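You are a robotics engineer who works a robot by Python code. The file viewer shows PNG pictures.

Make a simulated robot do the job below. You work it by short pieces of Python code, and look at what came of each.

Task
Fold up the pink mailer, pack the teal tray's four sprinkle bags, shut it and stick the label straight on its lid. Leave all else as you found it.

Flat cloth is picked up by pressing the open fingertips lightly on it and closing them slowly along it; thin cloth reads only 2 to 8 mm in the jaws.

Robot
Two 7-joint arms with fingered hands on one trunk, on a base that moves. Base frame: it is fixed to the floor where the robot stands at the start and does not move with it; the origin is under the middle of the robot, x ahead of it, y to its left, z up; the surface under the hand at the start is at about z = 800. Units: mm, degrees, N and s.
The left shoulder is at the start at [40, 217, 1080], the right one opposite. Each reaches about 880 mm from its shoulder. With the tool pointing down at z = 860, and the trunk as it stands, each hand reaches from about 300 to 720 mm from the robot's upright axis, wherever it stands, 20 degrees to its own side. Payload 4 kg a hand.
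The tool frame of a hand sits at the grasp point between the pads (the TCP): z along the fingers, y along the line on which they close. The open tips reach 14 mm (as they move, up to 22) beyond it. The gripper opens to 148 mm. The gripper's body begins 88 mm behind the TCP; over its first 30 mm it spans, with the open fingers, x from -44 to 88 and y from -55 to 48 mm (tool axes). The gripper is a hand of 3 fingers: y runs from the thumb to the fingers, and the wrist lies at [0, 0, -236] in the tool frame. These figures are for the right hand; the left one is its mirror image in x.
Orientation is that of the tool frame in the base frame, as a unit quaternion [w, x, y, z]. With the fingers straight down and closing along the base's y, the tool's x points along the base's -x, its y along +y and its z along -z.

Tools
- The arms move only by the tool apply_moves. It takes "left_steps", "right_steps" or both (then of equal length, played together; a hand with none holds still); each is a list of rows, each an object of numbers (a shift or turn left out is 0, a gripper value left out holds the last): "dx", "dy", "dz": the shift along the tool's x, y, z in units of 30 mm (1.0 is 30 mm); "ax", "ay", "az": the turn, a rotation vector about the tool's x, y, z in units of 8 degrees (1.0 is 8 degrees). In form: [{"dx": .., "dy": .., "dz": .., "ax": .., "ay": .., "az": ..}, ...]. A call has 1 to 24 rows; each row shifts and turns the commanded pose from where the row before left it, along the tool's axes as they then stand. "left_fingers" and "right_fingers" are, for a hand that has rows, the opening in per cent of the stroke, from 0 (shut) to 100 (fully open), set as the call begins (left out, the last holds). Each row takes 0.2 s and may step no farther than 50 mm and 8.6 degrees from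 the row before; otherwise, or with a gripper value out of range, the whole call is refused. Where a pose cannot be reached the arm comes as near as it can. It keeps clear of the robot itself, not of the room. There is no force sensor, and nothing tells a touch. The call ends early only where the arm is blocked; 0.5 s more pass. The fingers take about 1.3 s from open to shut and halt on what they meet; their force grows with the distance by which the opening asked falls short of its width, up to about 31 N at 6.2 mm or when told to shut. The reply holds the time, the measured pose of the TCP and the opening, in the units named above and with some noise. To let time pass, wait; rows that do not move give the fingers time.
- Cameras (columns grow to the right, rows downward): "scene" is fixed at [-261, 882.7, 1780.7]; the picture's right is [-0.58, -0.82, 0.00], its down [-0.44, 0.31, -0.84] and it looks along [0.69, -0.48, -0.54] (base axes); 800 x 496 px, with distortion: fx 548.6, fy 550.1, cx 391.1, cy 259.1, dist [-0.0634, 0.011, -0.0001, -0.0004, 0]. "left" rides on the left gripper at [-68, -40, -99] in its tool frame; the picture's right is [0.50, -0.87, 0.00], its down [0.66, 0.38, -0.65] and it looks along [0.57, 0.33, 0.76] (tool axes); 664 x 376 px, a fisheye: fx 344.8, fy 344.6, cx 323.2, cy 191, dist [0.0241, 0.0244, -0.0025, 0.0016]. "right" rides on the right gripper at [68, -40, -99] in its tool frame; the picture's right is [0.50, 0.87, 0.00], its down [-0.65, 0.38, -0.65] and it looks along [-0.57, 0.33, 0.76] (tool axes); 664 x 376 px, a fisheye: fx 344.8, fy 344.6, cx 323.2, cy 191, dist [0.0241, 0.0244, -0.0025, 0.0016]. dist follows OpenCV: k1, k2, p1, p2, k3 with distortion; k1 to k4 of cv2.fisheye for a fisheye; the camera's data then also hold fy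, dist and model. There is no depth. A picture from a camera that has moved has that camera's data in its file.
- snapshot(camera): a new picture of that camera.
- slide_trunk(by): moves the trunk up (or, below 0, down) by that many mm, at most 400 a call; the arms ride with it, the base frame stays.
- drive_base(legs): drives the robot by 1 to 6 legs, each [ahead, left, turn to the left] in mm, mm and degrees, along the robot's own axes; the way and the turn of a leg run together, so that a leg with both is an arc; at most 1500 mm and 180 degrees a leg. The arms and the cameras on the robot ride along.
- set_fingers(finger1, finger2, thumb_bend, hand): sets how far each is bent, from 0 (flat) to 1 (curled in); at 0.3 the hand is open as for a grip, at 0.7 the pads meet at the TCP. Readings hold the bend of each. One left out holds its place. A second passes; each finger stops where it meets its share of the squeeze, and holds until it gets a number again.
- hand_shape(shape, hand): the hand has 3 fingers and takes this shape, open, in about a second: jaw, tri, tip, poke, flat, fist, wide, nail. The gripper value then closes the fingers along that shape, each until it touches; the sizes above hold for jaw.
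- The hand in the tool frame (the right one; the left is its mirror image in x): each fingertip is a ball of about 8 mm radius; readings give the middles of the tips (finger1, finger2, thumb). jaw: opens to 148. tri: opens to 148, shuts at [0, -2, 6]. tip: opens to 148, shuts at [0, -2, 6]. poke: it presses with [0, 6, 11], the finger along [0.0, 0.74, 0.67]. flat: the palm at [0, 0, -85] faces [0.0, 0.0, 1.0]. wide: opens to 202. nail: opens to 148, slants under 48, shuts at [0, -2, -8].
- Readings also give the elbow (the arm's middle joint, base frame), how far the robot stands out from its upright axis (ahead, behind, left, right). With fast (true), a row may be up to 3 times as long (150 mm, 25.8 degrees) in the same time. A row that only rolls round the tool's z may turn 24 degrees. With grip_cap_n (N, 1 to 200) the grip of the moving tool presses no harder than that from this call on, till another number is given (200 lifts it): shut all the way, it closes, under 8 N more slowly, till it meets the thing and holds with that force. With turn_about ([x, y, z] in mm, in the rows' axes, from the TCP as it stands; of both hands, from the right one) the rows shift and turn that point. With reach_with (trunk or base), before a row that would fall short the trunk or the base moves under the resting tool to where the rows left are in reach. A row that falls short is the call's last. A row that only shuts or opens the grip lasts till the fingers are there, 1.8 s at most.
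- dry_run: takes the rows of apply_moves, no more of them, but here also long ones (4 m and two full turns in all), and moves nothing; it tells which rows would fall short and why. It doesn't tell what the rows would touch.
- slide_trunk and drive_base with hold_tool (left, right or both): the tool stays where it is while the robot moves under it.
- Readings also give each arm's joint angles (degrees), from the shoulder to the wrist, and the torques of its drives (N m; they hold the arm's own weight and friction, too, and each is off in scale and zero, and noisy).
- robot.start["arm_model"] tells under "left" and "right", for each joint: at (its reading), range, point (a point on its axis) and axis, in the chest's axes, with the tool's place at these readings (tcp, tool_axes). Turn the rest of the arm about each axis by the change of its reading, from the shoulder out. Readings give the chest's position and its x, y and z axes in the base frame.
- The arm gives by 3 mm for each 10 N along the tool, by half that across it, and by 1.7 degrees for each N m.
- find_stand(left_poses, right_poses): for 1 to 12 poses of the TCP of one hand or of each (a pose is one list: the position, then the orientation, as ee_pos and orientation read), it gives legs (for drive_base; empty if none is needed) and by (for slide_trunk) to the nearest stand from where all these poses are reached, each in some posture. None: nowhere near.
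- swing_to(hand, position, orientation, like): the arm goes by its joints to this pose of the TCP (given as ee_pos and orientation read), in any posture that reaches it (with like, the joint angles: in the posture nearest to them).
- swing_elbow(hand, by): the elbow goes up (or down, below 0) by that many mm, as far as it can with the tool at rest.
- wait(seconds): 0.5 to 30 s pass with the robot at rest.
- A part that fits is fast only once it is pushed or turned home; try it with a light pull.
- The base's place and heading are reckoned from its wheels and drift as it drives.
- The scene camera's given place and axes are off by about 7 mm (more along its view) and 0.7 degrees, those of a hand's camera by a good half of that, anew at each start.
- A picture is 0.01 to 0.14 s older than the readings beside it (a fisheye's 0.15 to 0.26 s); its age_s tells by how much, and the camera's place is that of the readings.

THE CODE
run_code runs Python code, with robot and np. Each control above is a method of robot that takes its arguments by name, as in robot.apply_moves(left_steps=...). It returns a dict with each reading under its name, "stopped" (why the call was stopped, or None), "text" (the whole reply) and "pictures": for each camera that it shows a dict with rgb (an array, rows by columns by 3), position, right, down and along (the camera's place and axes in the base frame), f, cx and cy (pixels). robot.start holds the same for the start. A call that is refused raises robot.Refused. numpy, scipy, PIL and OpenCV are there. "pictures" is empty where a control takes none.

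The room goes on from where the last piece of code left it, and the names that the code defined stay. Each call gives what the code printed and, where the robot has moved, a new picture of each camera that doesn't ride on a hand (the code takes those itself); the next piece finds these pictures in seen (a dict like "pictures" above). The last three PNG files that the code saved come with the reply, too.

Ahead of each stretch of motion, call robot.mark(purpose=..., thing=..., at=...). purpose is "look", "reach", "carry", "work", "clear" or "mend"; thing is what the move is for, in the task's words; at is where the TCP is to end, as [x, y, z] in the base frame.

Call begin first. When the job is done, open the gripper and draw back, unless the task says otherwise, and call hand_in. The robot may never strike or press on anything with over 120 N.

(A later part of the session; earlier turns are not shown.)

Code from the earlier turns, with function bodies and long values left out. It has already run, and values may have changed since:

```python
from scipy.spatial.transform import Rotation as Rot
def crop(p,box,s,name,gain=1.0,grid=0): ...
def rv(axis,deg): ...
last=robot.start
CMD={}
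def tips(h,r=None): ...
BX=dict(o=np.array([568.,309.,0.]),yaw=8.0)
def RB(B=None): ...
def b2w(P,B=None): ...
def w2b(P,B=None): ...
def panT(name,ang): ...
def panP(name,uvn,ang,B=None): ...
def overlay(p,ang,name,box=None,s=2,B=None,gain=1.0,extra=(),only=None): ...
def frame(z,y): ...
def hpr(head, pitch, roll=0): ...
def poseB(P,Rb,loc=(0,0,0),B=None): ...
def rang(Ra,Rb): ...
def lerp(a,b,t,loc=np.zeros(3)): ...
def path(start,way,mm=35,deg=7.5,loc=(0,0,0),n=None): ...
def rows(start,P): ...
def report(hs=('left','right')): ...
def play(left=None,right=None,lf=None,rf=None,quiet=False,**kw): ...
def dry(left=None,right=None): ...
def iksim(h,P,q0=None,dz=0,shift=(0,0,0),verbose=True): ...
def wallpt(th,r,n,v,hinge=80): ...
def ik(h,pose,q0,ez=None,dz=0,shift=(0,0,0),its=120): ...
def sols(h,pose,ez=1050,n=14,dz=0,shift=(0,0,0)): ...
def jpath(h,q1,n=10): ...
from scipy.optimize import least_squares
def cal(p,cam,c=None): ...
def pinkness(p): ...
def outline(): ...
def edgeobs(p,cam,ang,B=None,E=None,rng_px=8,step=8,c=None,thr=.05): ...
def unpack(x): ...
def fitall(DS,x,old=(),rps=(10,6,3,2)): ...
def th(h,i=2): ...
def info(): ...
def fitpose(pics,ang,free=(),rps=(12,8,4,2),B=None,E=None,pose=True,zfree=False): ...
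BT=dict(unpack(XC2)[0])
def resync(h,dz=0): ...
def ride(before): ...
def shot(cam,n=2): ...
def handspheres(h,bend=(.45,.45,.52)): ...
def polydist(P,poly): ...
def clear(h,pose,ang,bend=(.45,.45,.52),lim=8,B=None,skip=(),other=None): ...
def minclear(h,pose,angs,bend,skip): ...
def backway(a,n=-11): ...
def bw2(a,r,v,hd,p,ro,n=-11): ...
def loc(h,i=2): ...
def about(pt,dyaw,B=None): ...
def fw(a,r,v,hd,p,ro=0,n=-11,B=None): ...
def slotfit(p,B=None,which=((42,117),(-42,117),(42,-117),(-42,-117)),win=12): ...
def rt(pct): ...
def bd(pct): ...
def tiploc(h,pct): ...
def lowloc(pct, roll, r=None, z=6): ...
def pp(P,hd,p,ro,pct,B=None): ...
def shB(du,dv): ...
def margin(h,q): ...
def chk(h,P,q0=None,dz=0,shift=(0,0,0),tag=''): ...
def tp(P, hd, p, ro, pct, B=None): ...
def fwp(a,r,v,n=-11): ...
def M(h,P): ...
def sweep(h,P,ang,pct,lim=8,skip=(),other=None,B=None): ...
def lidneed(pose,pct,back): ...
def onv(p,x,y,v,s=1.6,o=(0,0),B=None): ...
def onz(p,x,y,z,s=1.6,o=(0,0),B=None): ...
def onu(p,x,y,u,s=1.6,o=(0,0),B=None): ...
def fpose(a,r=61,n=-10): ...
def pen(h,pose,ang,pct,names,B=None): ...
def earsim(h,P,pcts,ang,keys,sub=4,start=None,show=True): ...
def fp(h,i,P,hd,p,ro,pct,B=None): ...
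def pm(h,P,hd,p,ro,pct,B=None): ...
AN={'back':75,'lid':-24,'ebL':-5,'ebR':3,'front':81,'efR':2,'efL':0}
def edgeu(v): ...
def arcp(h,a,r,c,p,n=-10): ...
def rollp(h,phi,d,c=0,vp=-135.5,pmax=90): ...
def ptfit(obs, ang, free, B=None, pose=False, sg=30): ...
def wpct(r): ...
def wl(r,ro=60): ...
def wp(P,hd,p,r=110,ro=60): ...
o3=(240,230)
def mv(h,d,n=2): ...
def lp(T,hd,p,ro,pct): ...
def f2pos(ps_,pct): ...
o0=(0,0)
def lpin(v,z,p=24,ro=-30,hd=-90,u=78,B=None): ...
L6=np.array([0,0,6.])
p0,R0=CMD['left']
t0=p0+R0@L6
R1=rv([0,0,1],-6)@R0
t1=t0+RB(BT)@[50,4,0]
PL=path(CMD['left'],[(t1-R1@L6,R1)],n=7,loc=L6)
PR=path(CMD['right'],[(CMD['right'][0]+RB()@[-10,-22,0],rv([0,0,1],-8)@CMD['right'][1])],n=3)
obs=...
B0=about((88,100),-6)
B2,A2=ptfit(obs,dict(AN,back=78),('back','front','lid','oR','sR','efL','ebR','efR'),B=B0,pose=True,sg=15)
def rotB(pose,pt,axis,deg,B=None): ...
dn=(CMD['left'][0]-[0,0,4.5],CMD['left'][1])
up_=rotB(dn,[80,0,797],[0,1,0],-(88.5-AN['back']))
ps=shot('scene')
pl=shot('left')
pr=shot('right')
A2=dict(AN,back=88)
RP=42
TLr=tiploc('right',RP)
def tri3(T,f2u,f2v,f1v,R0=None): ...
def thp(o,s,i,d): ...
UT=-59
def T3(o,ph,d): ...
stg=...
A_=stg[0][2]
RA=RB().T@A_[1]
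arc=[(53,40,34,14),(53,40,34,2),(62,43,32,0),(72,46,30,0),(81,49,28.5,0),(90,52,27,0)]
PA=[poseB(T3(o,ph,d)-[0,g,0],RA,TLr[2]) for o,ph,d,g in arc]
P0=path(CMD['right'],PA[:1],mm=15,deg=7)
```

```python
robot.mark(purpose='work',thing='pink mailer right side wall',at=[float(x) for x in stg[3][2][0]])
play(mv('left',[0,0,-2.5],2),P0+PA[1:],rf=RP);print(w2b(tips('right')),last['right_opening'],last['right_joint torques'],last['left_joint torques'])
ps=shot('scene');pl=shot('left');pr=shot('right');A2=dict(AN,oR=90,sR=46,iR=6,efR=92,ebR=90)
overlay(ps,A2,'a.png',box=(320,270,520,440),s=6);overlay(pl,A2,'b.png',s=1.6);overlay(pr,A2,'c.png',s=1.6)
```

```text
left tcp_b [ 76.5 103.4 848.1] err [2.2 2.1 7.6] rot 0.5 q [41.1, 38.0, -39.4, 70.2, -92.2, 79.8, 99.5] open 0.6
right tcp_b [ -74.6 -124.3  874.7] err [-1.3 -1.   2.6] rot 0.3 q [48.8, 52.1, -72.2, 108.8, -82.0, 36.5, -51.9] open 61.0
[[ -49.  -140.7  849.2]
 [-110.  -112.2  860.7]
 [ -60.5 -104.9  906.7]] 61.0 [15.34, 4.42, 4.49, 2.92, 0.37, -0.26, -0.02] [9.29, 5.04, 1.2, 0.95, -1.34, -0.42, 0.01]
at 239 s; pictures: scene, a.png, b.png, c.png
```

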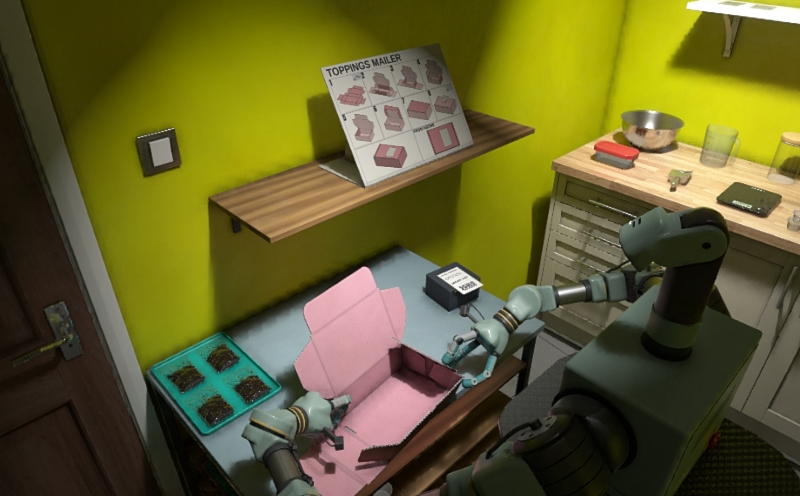

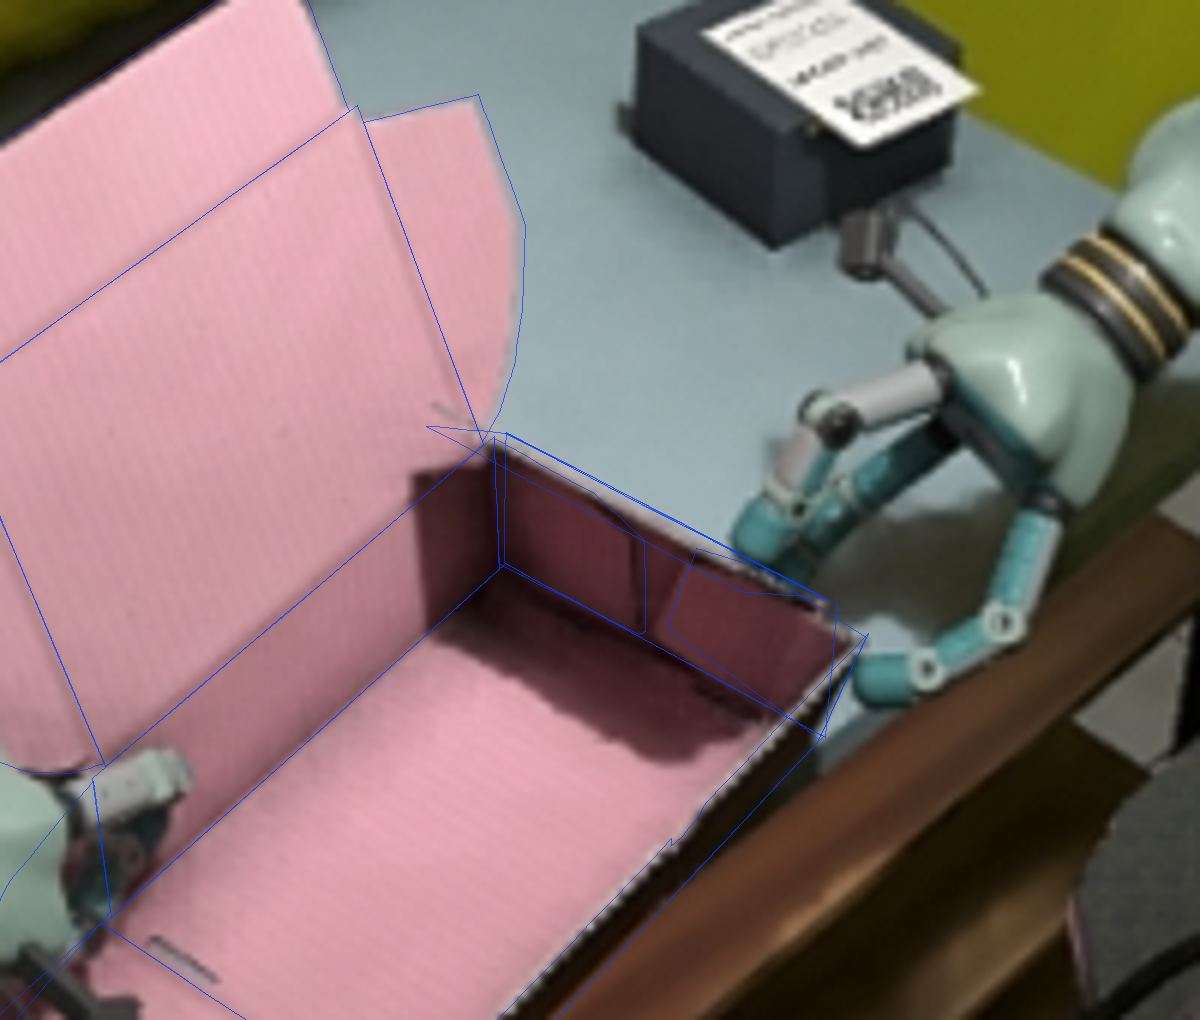

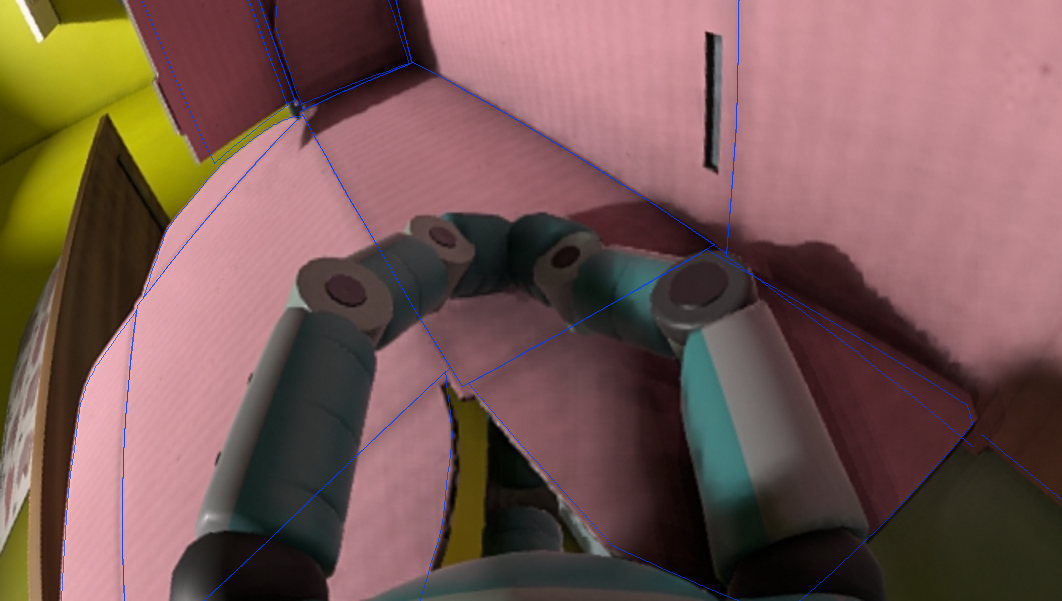

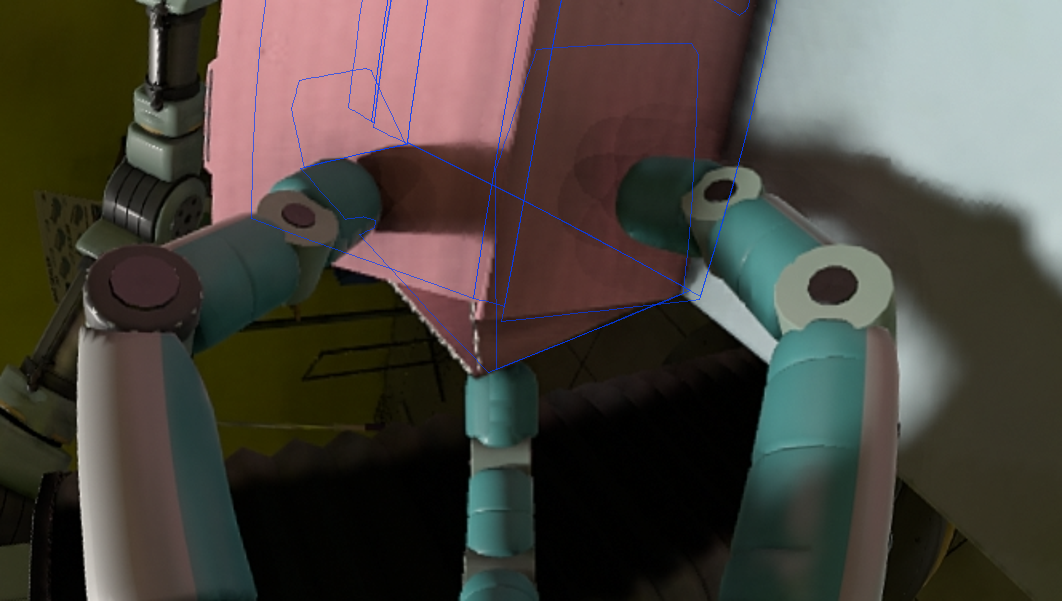

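```python
PB=path(CMD['right'],[stg[1][2]],deg=4,loc=TLr[2])
play(None,PB);print(w2b(tips('right')),last['right_opening'],last['right_joint torques'])
ps=shot('scene');pr=shot('right');A2=dict(AN,oR=92,sR=38,iR=6,efR=92,ebR=90,front=86)
overlay(ps,A2,'a.png',box=(320,270,520,440),s=6);overlay(pr,A2,'c.png',s=1.6)
```

```text
right tcp_b [ -61.7 -122.3  870. ] err [0.4 0.1 1.4] rot 0.4 q [37.3, 50.5, -62.8, 107.1, -74.6, 29.4, -77.3] open 62.0
[[ -29.  -137.6  853.6]
 [ -92.1 -110.6  845.9]
 [ -58.4 -103.5  905.5]] 62.0 [13.48, 5.29, 5.33, 2.9, 0.12, -0.53, 0.07]
at 240 s; pictures: scene, a.png, c.png
```

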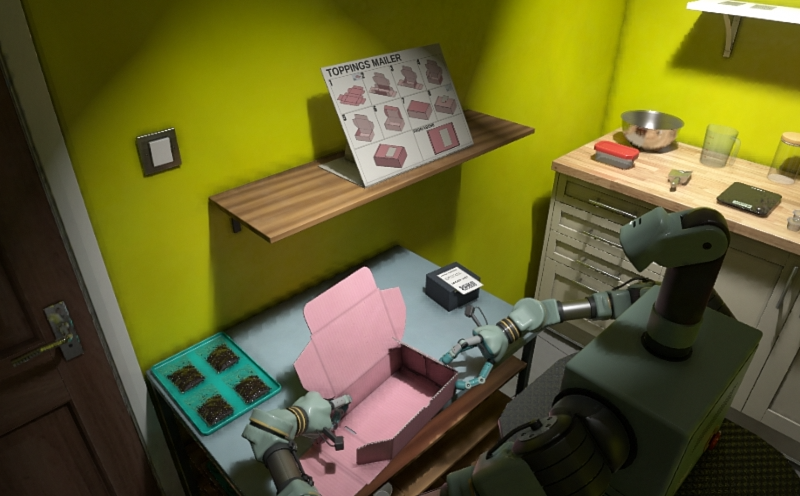

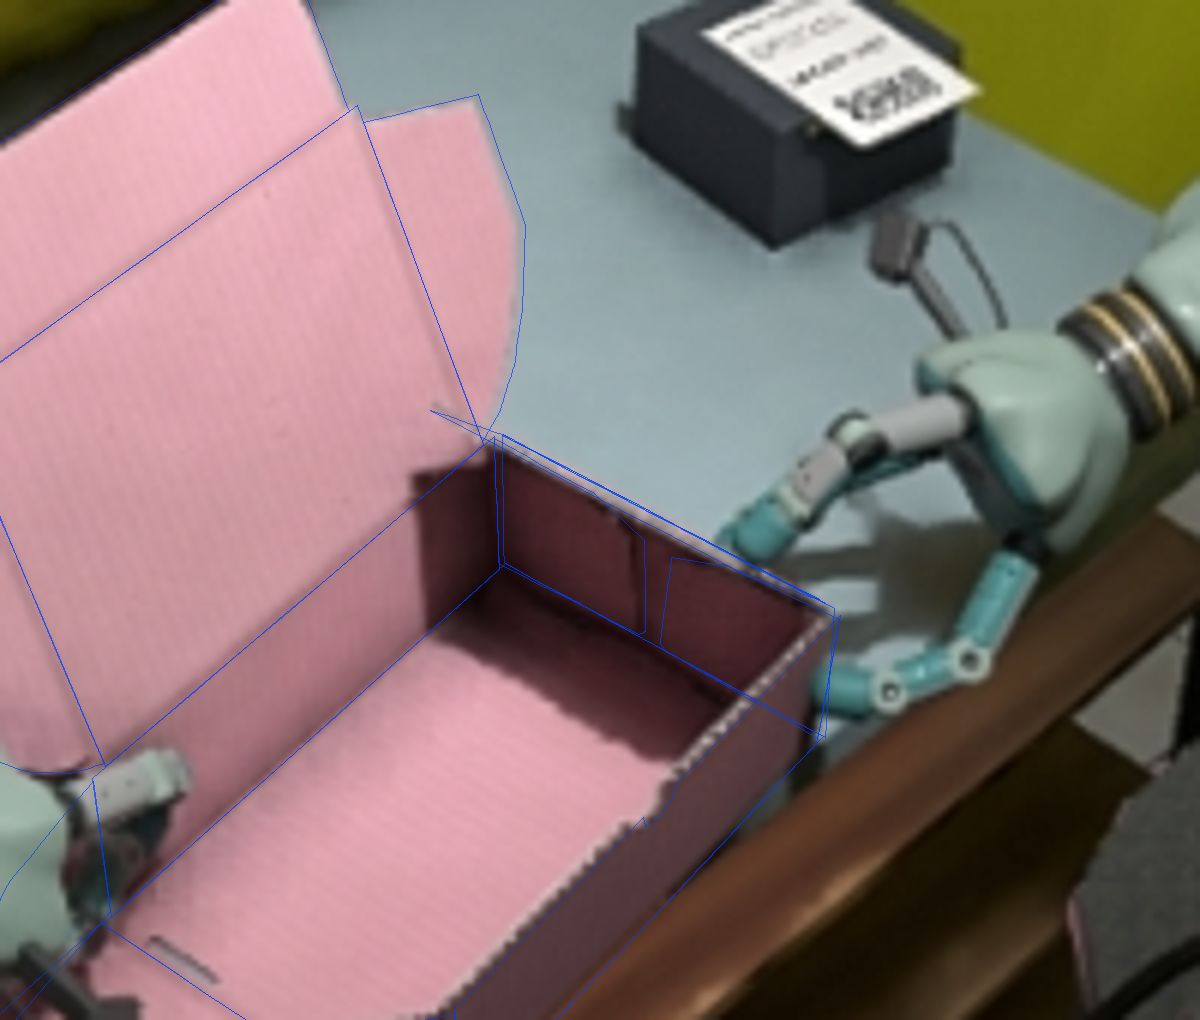

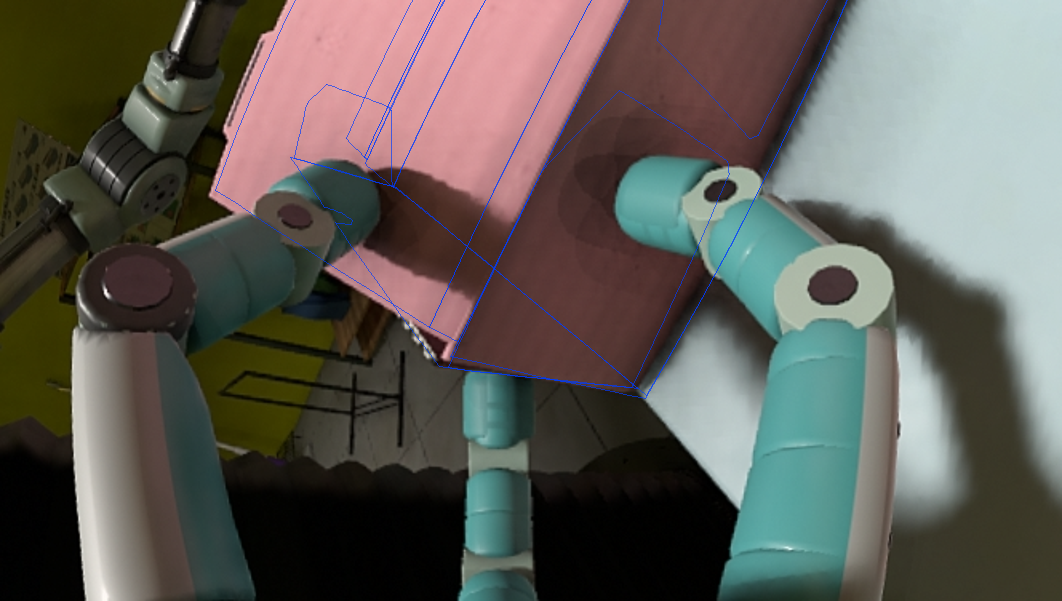

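```python
C_=tri3(T3(90,76,26)-[0,0,1],-91,-111,-136);D_=tri3(T3(90,98,26)-[0,0,1],-90.5,-111,-135)
PB=path(CMD['right'],[C_,D_],mm=5,deg=4,loc=TLr[2])
play(None,PB);print(w2b(tips('right')),last['right_opening'],last['right_joint torques'])
ps=shot('scene');pl=shot('left');pr=shot('right');A2=dict(AN,oR=91,sR=85,iR=6,efR=92,ebR=90,front=86)
overlay(ps,A2,'a.png',box=(320,270,520,440),s=6);overlay(pl,A2,'b.png',box=(60,0,360,140),s=4,gain=1.5);overlay(pr,A2,'c.png',s=1.6)
```

```text
right tcp_b [ -62.4 -117.1  854.2] err [-0.4 -0.7  4.8] rot 0.2 q [50.3, 51.3, -78.4, 113.0, -110.9, 27.1, -41.1] open 59.6
[[ -37.6 -131.8  846.2]
 [ -88.8 -111.8  830.7]
 [ -59.3  -90.3  884.1]] 59.6 [13.64, 4.42, 5.28, 1.35, -0.28, -0.1, -0.04]
at 242 s; pictures: scene, a.png, b.png, c.png
```

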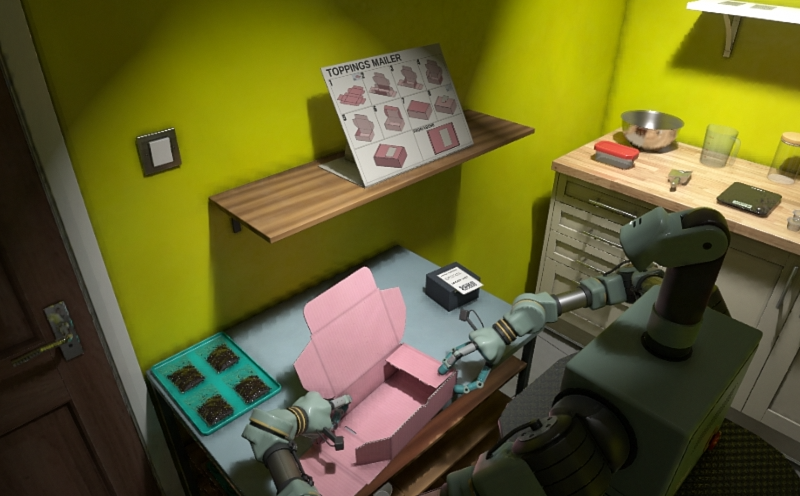

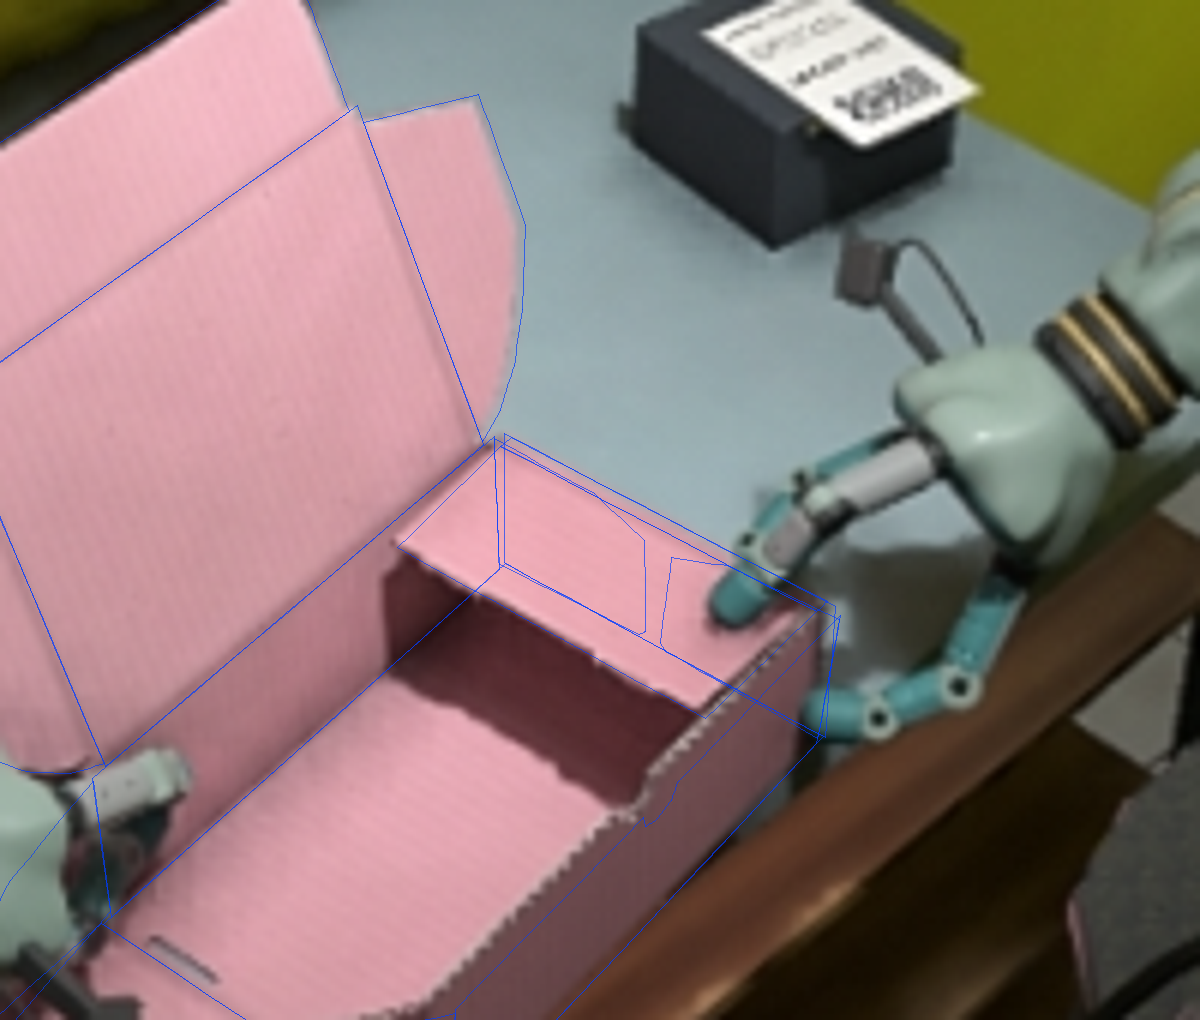

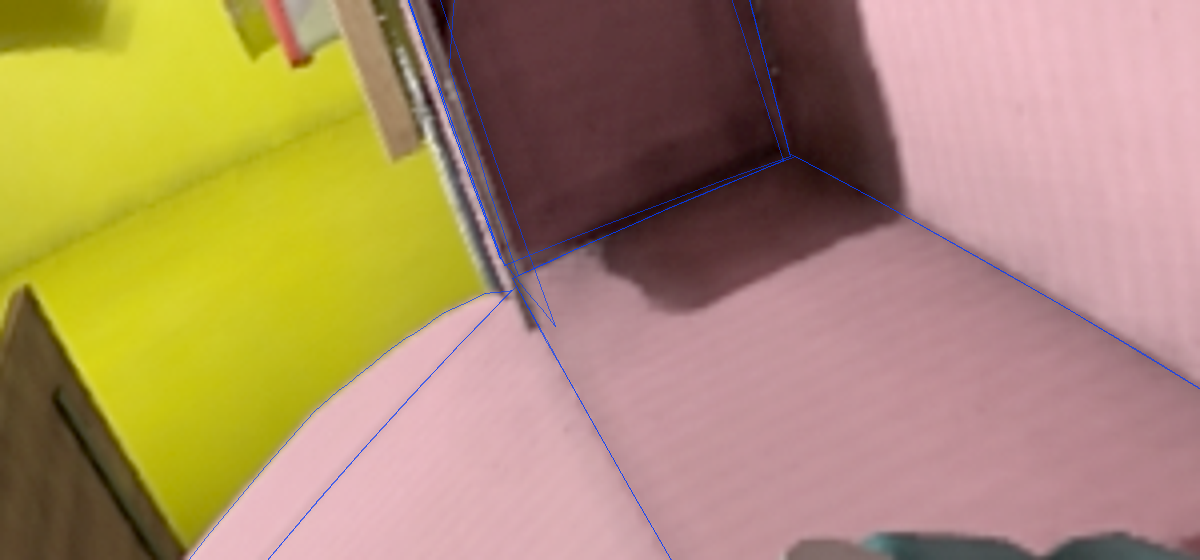

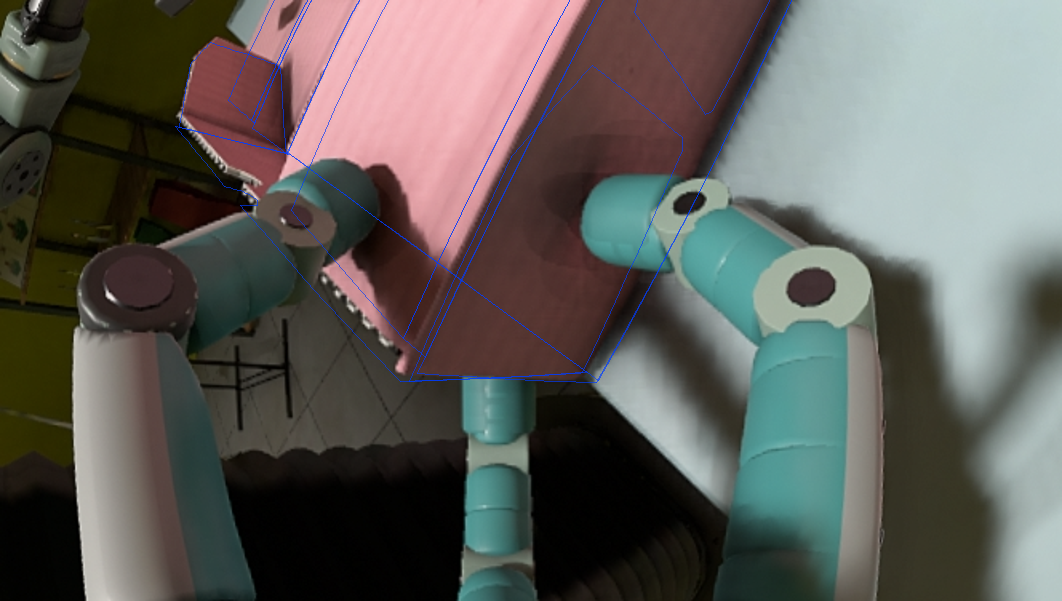

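```python
RP=46;TLr=tiploc('right',RP)
A6=dict(AN,oR=91,sR=85,iR=6,efR=90,ebR=90,front=85)
Tn=w2b(CMD['right'][0]+CMD['right'][1]@TLr[2]);print(Tn)
mid_=poseB([-58,-86,877],hpr(72,55,-180),TLr[2]);V0=poseB([-56,-80,872],hpr(90,88,-180),TLr[2])
PV=path(CMD['right'],[mid_,V0],deg=7.5,loc=TLr[2])
for p_ in PV:print(w2b(p_[0]+TLr@p_[1].T).round().tolist(),{k:v for k,v in clear('right',p_,A6,bd(RP),lim=5).items() if '~iR' not in k})
PW_=path(V0,[poseB([-56,-80,826],hpr(90,90,-180),TLr[2])],mm=8);chk('right',PV+PW_)
```

```text
[-59.  -88.3 881. ]
[[-30.0, -140.0, 837.0], [-98.0, -115.0, 825.0], [-59.0, -88.0, 880.0]] {}
[[-34.0, -142.0, 838.0], [-102.0, -119.0, 830.0], [-58.0, -87.0, 879.0]] {}
[[-37.0, -145.0, 840.0], [-106.0, -122.0, 836.0], [-58.0, -86.0, 878.0]] {}
[[-38.0, -147.0, 842.0], [-108.0, -125.0, 842.0], [-58.0, -86.0, 877.0]] {}
[[-35.0, -148.0, 848.0], [-106.0, -131.0, 847.0], [-58.0, -85.0, 876.0]] {}
[[-31.0, -148.0, 853.0], [-103.0, -135.0, 852.0], [-57.0, -83.0, 875.0]] {}
[[-27.0, -147.0, 859.0], [-100.0, -139.0, 857.0], [-57.0, -82.0, 874.0]] {}
[[-24.0, -146.0, 864.0], [-96.0, -141.0, 863.0], [-56.0, -81.0, 873.0]] {}
[[-20.0, -143.0, 870.0], [-92.0, -143.0, 870.0], [-56.0, -80.0, 872.0]] {}
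 right n 15 worst 0.0 marg 31 qend [  87.   21. -108.   97. -120.   85.  -45.] elb [-175. -358. 1159.] minelbz 1043
at 242 s; pictures: none, as the robot has not moved
```

```python
import inspect
ps=shot('scene');pl=shot('left');pr=shot('right')
```

```text
at 242 s; pictures: none, as the robot has not moved
```

```python
print(AN)
crop(ps,(240,200,600,496),3.2,'a.png');crop(pl,(0,0,664,376),1.6,'b.png',gain=1.2);crop(pr,(0,0,664,376),1.6,'c.png',gain=1.2)
report();info()
for p in PV+PW_: print(w2b(p[0]).round(),w2b(p[0]+p[1]@TLr[2]).round(),w2b(p[0]+p[1]@TLr[1]).round(),w2b(p[0]+p[1]@TLr[0]).round())
print(w2b(tips('right')).round())
```

```text
{'back': 87, 'lid': np.float64(-21.569349526883826), 'ebL': np.float64(7.721291361212227), 'ebR': np.float64(84.91877639158248), 'front': np.float64(75.8901793778985), 'efR': np.float64(79.35536109295114), 'efL': np.float64(38.87274329074128), 'oR': np.float64(53.27034251200466), 'sR': np.float64(34.34702305165098), 'iR': 4}
left tcp_b [ 76.4 103.4 848. ] err [2.1 2.1 7.5] rot 0.5 q [41.1, 37.9, -39.5, 70.1, -92.2, 79.8, 99.4] open 0.6
right tcp_b [ -62.4 -117.1  854.2] err [-0.4 -0.7  4.8] rot 0.2 q [50.3, 51.3, -78.4, 113.0, -110.9, 27.1, -41.1] open 59.6
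left thumb [ 75.7 100.1 844.1] loc [-0.1, -2.1, 4.7] tq [9.54, 5.1, 1.15, 1.04, -1.37, -0.36, 0.06] el [-194.  404.  978.]
right thumb [-59.3 -90.3 884.1] loc [0.0, -39.9, 5.8] tq [13.64, 4.42, 5.28, 1.35, -0.28, -0.1, -0.04] el [-347. -494. 1035.]
[ -65. -118.  851.] [-59. -88. 880.] [ -98. -115.  825.] [ -30. -140.  837.]
[ -67. -120.  853.] [-58. -87. 879.] [-102. -119.  830.] [ -34. -142.  838.]
[ -69. -121.  856.] [-58. -86. 878.] [-106. -122.  836.] [ -37. -145.  840.]
[ -69. -122.  859.] [-58. -86. 877.] [-108. -125.  842.] [ -38. -147.  842.]
[ -67. -124.  862.] [-58. -85. 876.] [-106. -131.  847.] [ -35. -148.  848.]
[ -64. -124.  866.] [-57. -83. 875.] [-103. -135.  852.] [ -31. -148.  853.]
[ -62. -124.  869.] [-57. -82. 874.] [-100. -139.  857.] [ -27. -147.  859.]
[ -59. -124.  873.] [-56. -81. 873.] [ -96. -141.  863.] [ -24. -146.  864.]
[ -56. -122.  877.] [-56. -80. 872.] [ -92. -143.  870.] [ -20. -143.  870.]
[ -56. -122.  869.] [-56. -80. 864.] [ -92. -143.  862.] [ -20. -143.  862.]
[ -56. -122.  862.] [-56. -80. 857.] [ -92. -143.  855.] [ -20. -143.  855.]
[ -56. -122.  854.] [-56. -80. 849.] [ -92. -143.  848.] [ -20. -143.  848.]
[ -56. -122.  847.] [-56. -80. 841.] [ -92. -143.  841.] [ -20. -143.  841.]
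[ -56. -122.  839.] [-56. -80. 834.] [ -92. -143.  833.] [ -20. -143.  833.]
[ -56. -122.  832.] [-56. -80. 826.] [ -92. -143.  826.] [ -20. -143.  826.]
[[ -38. -132.  846.]
 [ -89. -112.  831.]
 [ -59.  -90.  884.]]
at 242 s; pictures: a.png, b.png, c.png
```

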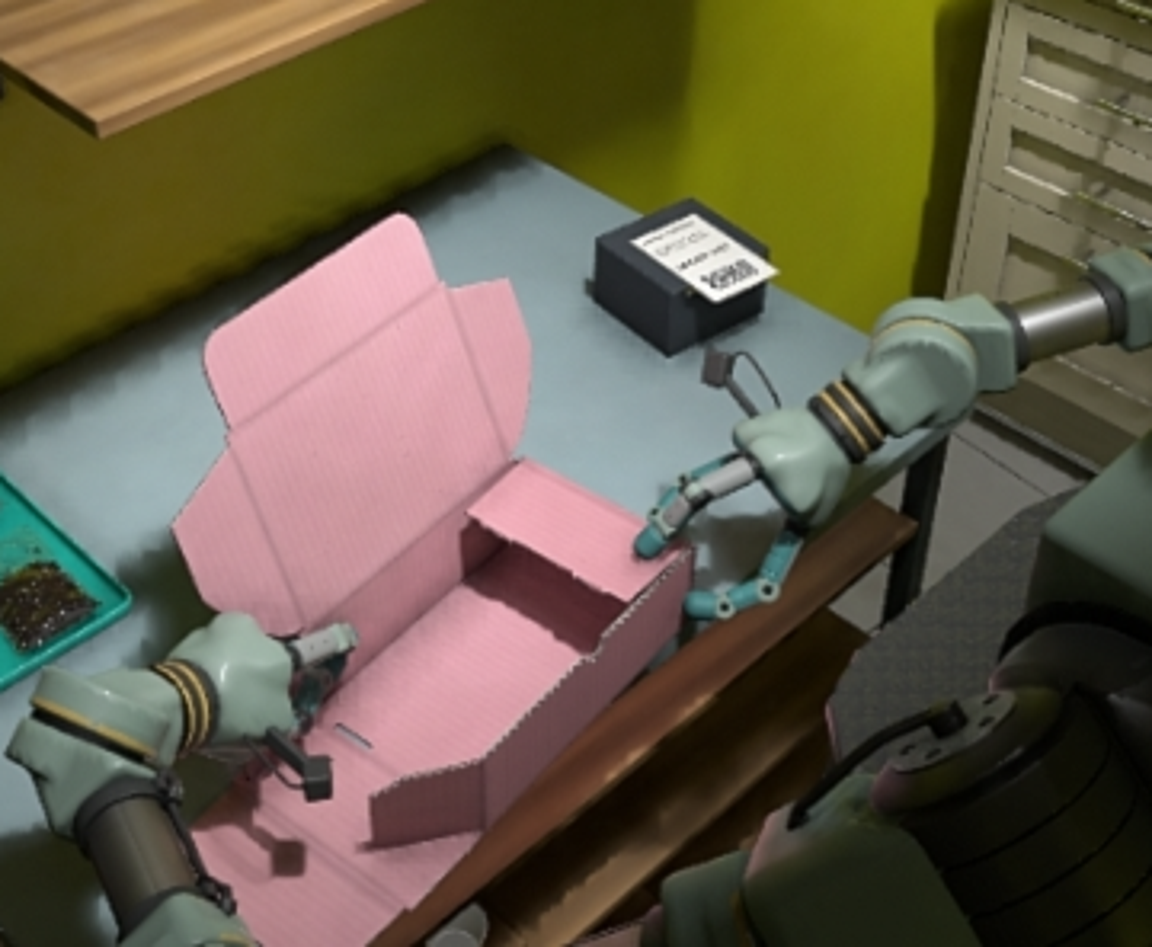

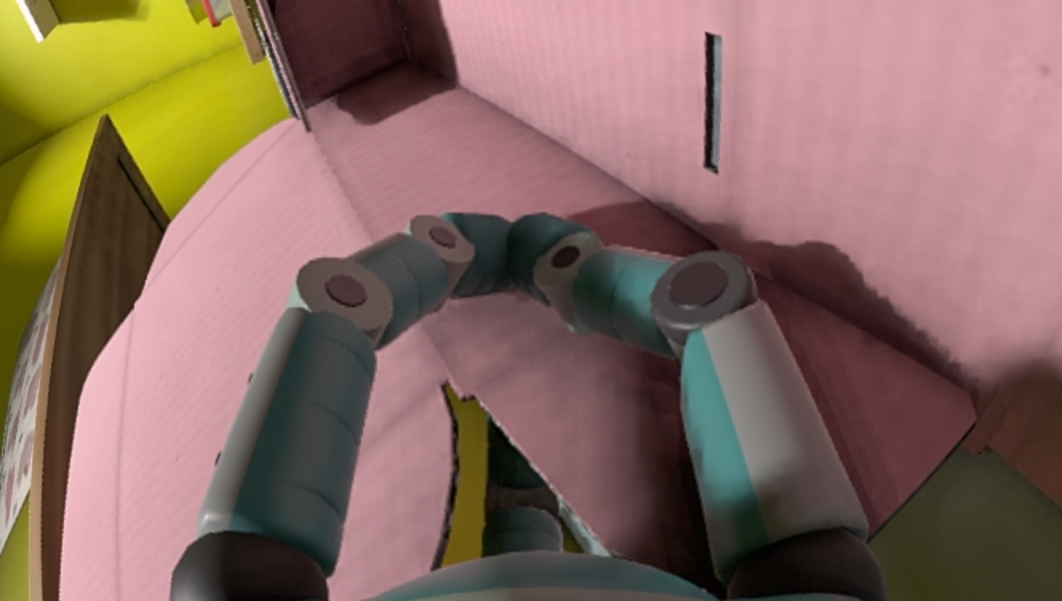

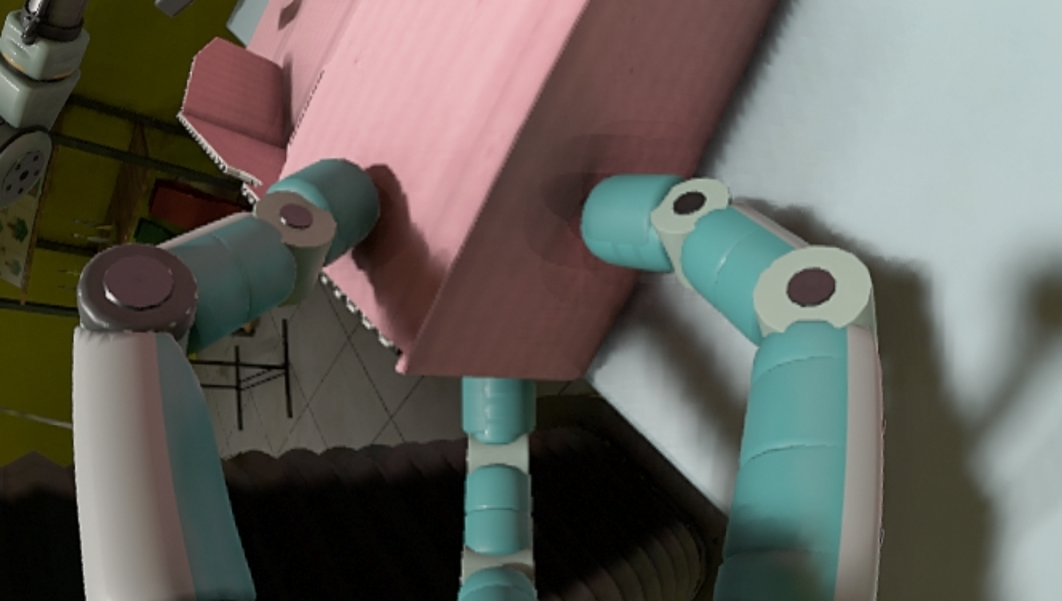

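```python
robot.mark(purpose='work',thing='right inner wall of the pink mailer',at=[float(x) for x in PW_[-1][0]])
play(right=PV,rf=46);print(last['text'][:600]);info();print(w2b(tips('right')).round())
ps=shot('scene');pl=shot('left');pr=shot('right')
crop(ps,(240,200,600,496),3.2,'a.png');crop(pl,(0,0,664,376),1.6,'b.png',gain=1.2);crop(pr,(0,0,664,376),1.6,'c.png',gain=1.2)
```

```text
right tcp_b [ -57.5 -120.6  877.5] err [-1.5  1.6  1. ] rot 0.2 q [89.1, 24.0, -102.5, 101.8, -119.5, 90.2, -47.0] open 67.0
time_s: 244.7
left_ee_pos: [502.1, 468.5, 848.0]
left_orientation: [0.516, 0.811, 0.277, -0.007]
left_opening: 0.6
left_shape: jaw
left_bend: [0.71, 0.69, 0.7]
left_fingertips: [[-2.2, 7.3, 6.4], [10.2, 7.7, 4.2], [-0.1, -2.1, 4.7]]
left_joint angles: [41.0, 38.0, -39.4, 70.4, -92.2, 79.7, 99.6]
left_joint torques: [9.23, 5.84, 1.5, 0.44, -1.46, -0.59, 0.0]
left_elbow: [155.8, 677.2, 979.7]
right_ee_pos: [436.6, 216.0, 877.5]
right_orientation: [-0.016, 0.99, 0.141, -0.004]
right_opening: 67.0
right_shape: jaw
right_bend: [0.56, 0.53, 0.51]
right_fingertips: [[30.5, 16.5, 3.9], [-35.0, 19.0, 4
left thumb [ 75.4 100.2 844.1] loc [-0.1, -2.1, 4.7] tq [9.23, 5.84, 1.5, 0.44, -1.46, -0.59, 0.0] el [-198.  401.  980.]
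right thumb [-57.7 -76.3 872.8] loc [-0.2, -44.1, 6.2] tq [20.73, 0.5, 4.61, 0.68, 0.13, 0.24, 0.04] el [-178. -375. 1175.]
[[ -27. -137.  873.]
 [ -93. -139.  872.]
 [ -58.  -76.  873.]]
at 245 s; pictures: scene, a.png, b.png, c.png
```

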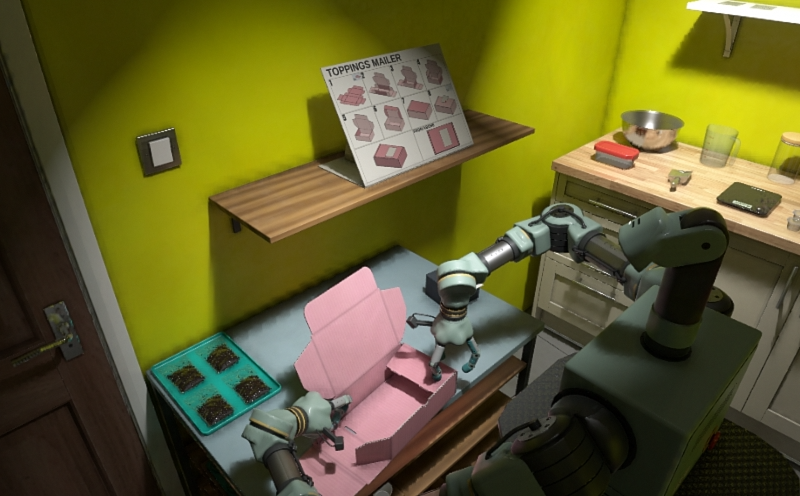

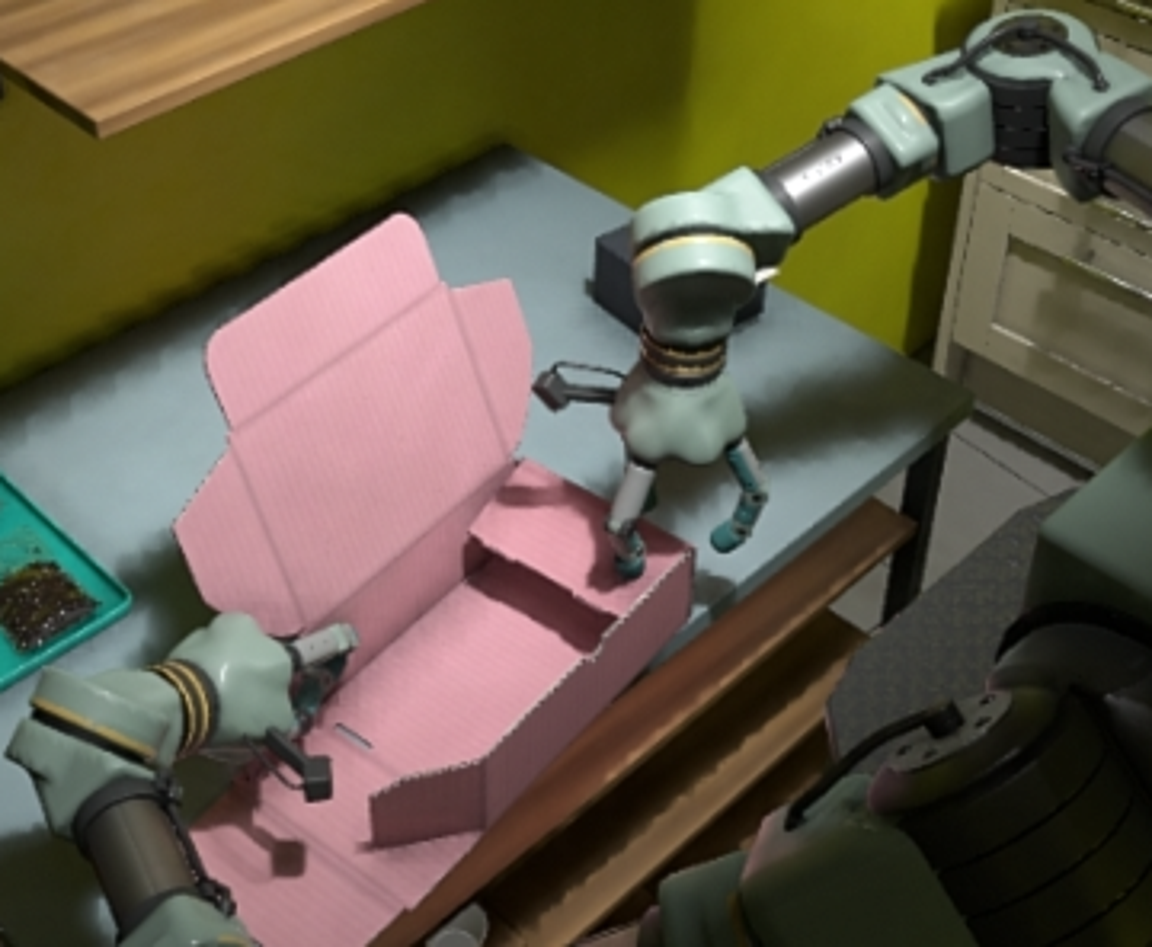

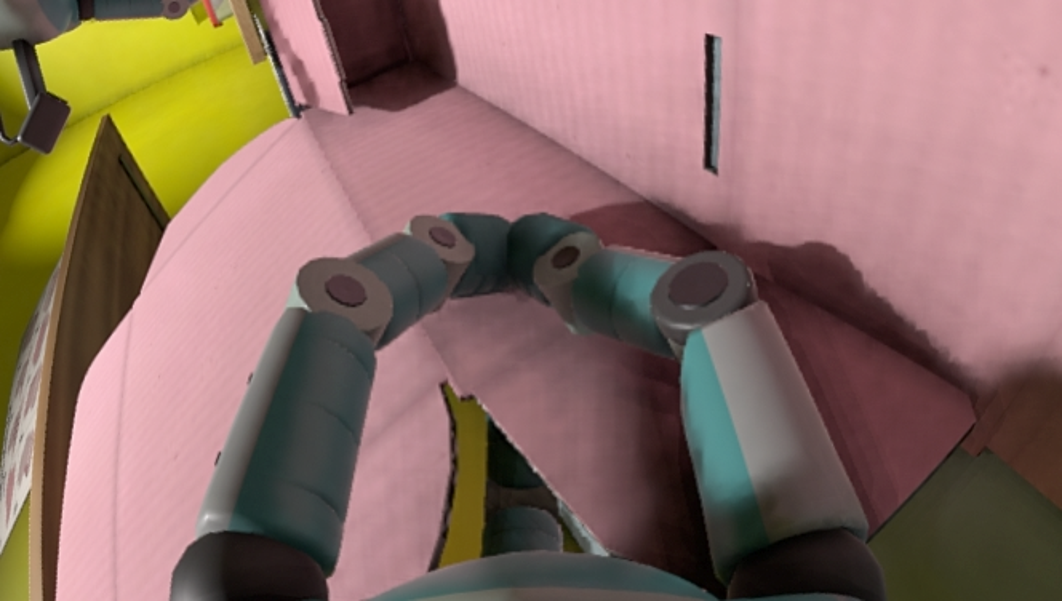

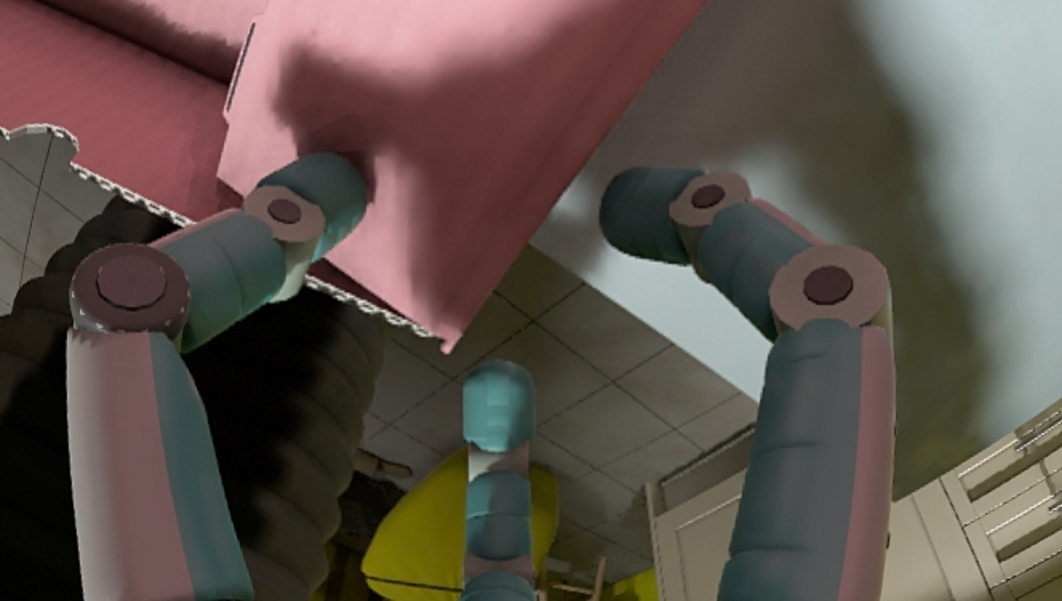

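```python
end=poseB([-48,-125,833],hpr(90,90,-180))
P=path(CMD['right'],[poseB([-54,-126,862],hpr(90,90,-180)),end],n=6)
robot.mark(purpose='work',thing='right inner wall of the pink mailer',at=[float(x) for x in end[0]])
play(right=P);info();print(w2b(tips('right')).round())
ps=shot('scene');pl=shot('left');pr=shot('right')
crop(ps,(240,200,600,496),3.2,'a.png');crop(pl,(0,0,664,376),1.6,'b.png',gain=1.2);crop(pr,(0,0,664,376),1.6,'c.png',gain=1.2)
```

```text
right tcp_b [ -48.2 -125.3  835.1] err [-0.2 -0.3  2.1] rot 0.6 q [85.5, 21.6, -105.5, 97.1, -122.3, 88.0, -47.2] open 67.8
left thumb [ 76.4  99.9 842.8] loc [-0.1, -2.1, 4.7] tq [9.41, 6.09, 1.76, 0.31, -1.64, -0.92, 0.05] el [-195.  403.  977.]
right thumb [-48.3 -81.2 828.6] loc [-0.2, -44.1, 6.2] tq [20.58, 1.74, 5.09, 0.79, -0.23, 0.3, 0.19] el [-173. -362. 1154.]
[[ -18. -142.  831.]
 [ -83. -144.  831.]
 [ -48.  -81.  829.]]
at 247 s; pictures: scene, a.png, b.png, c.png
```

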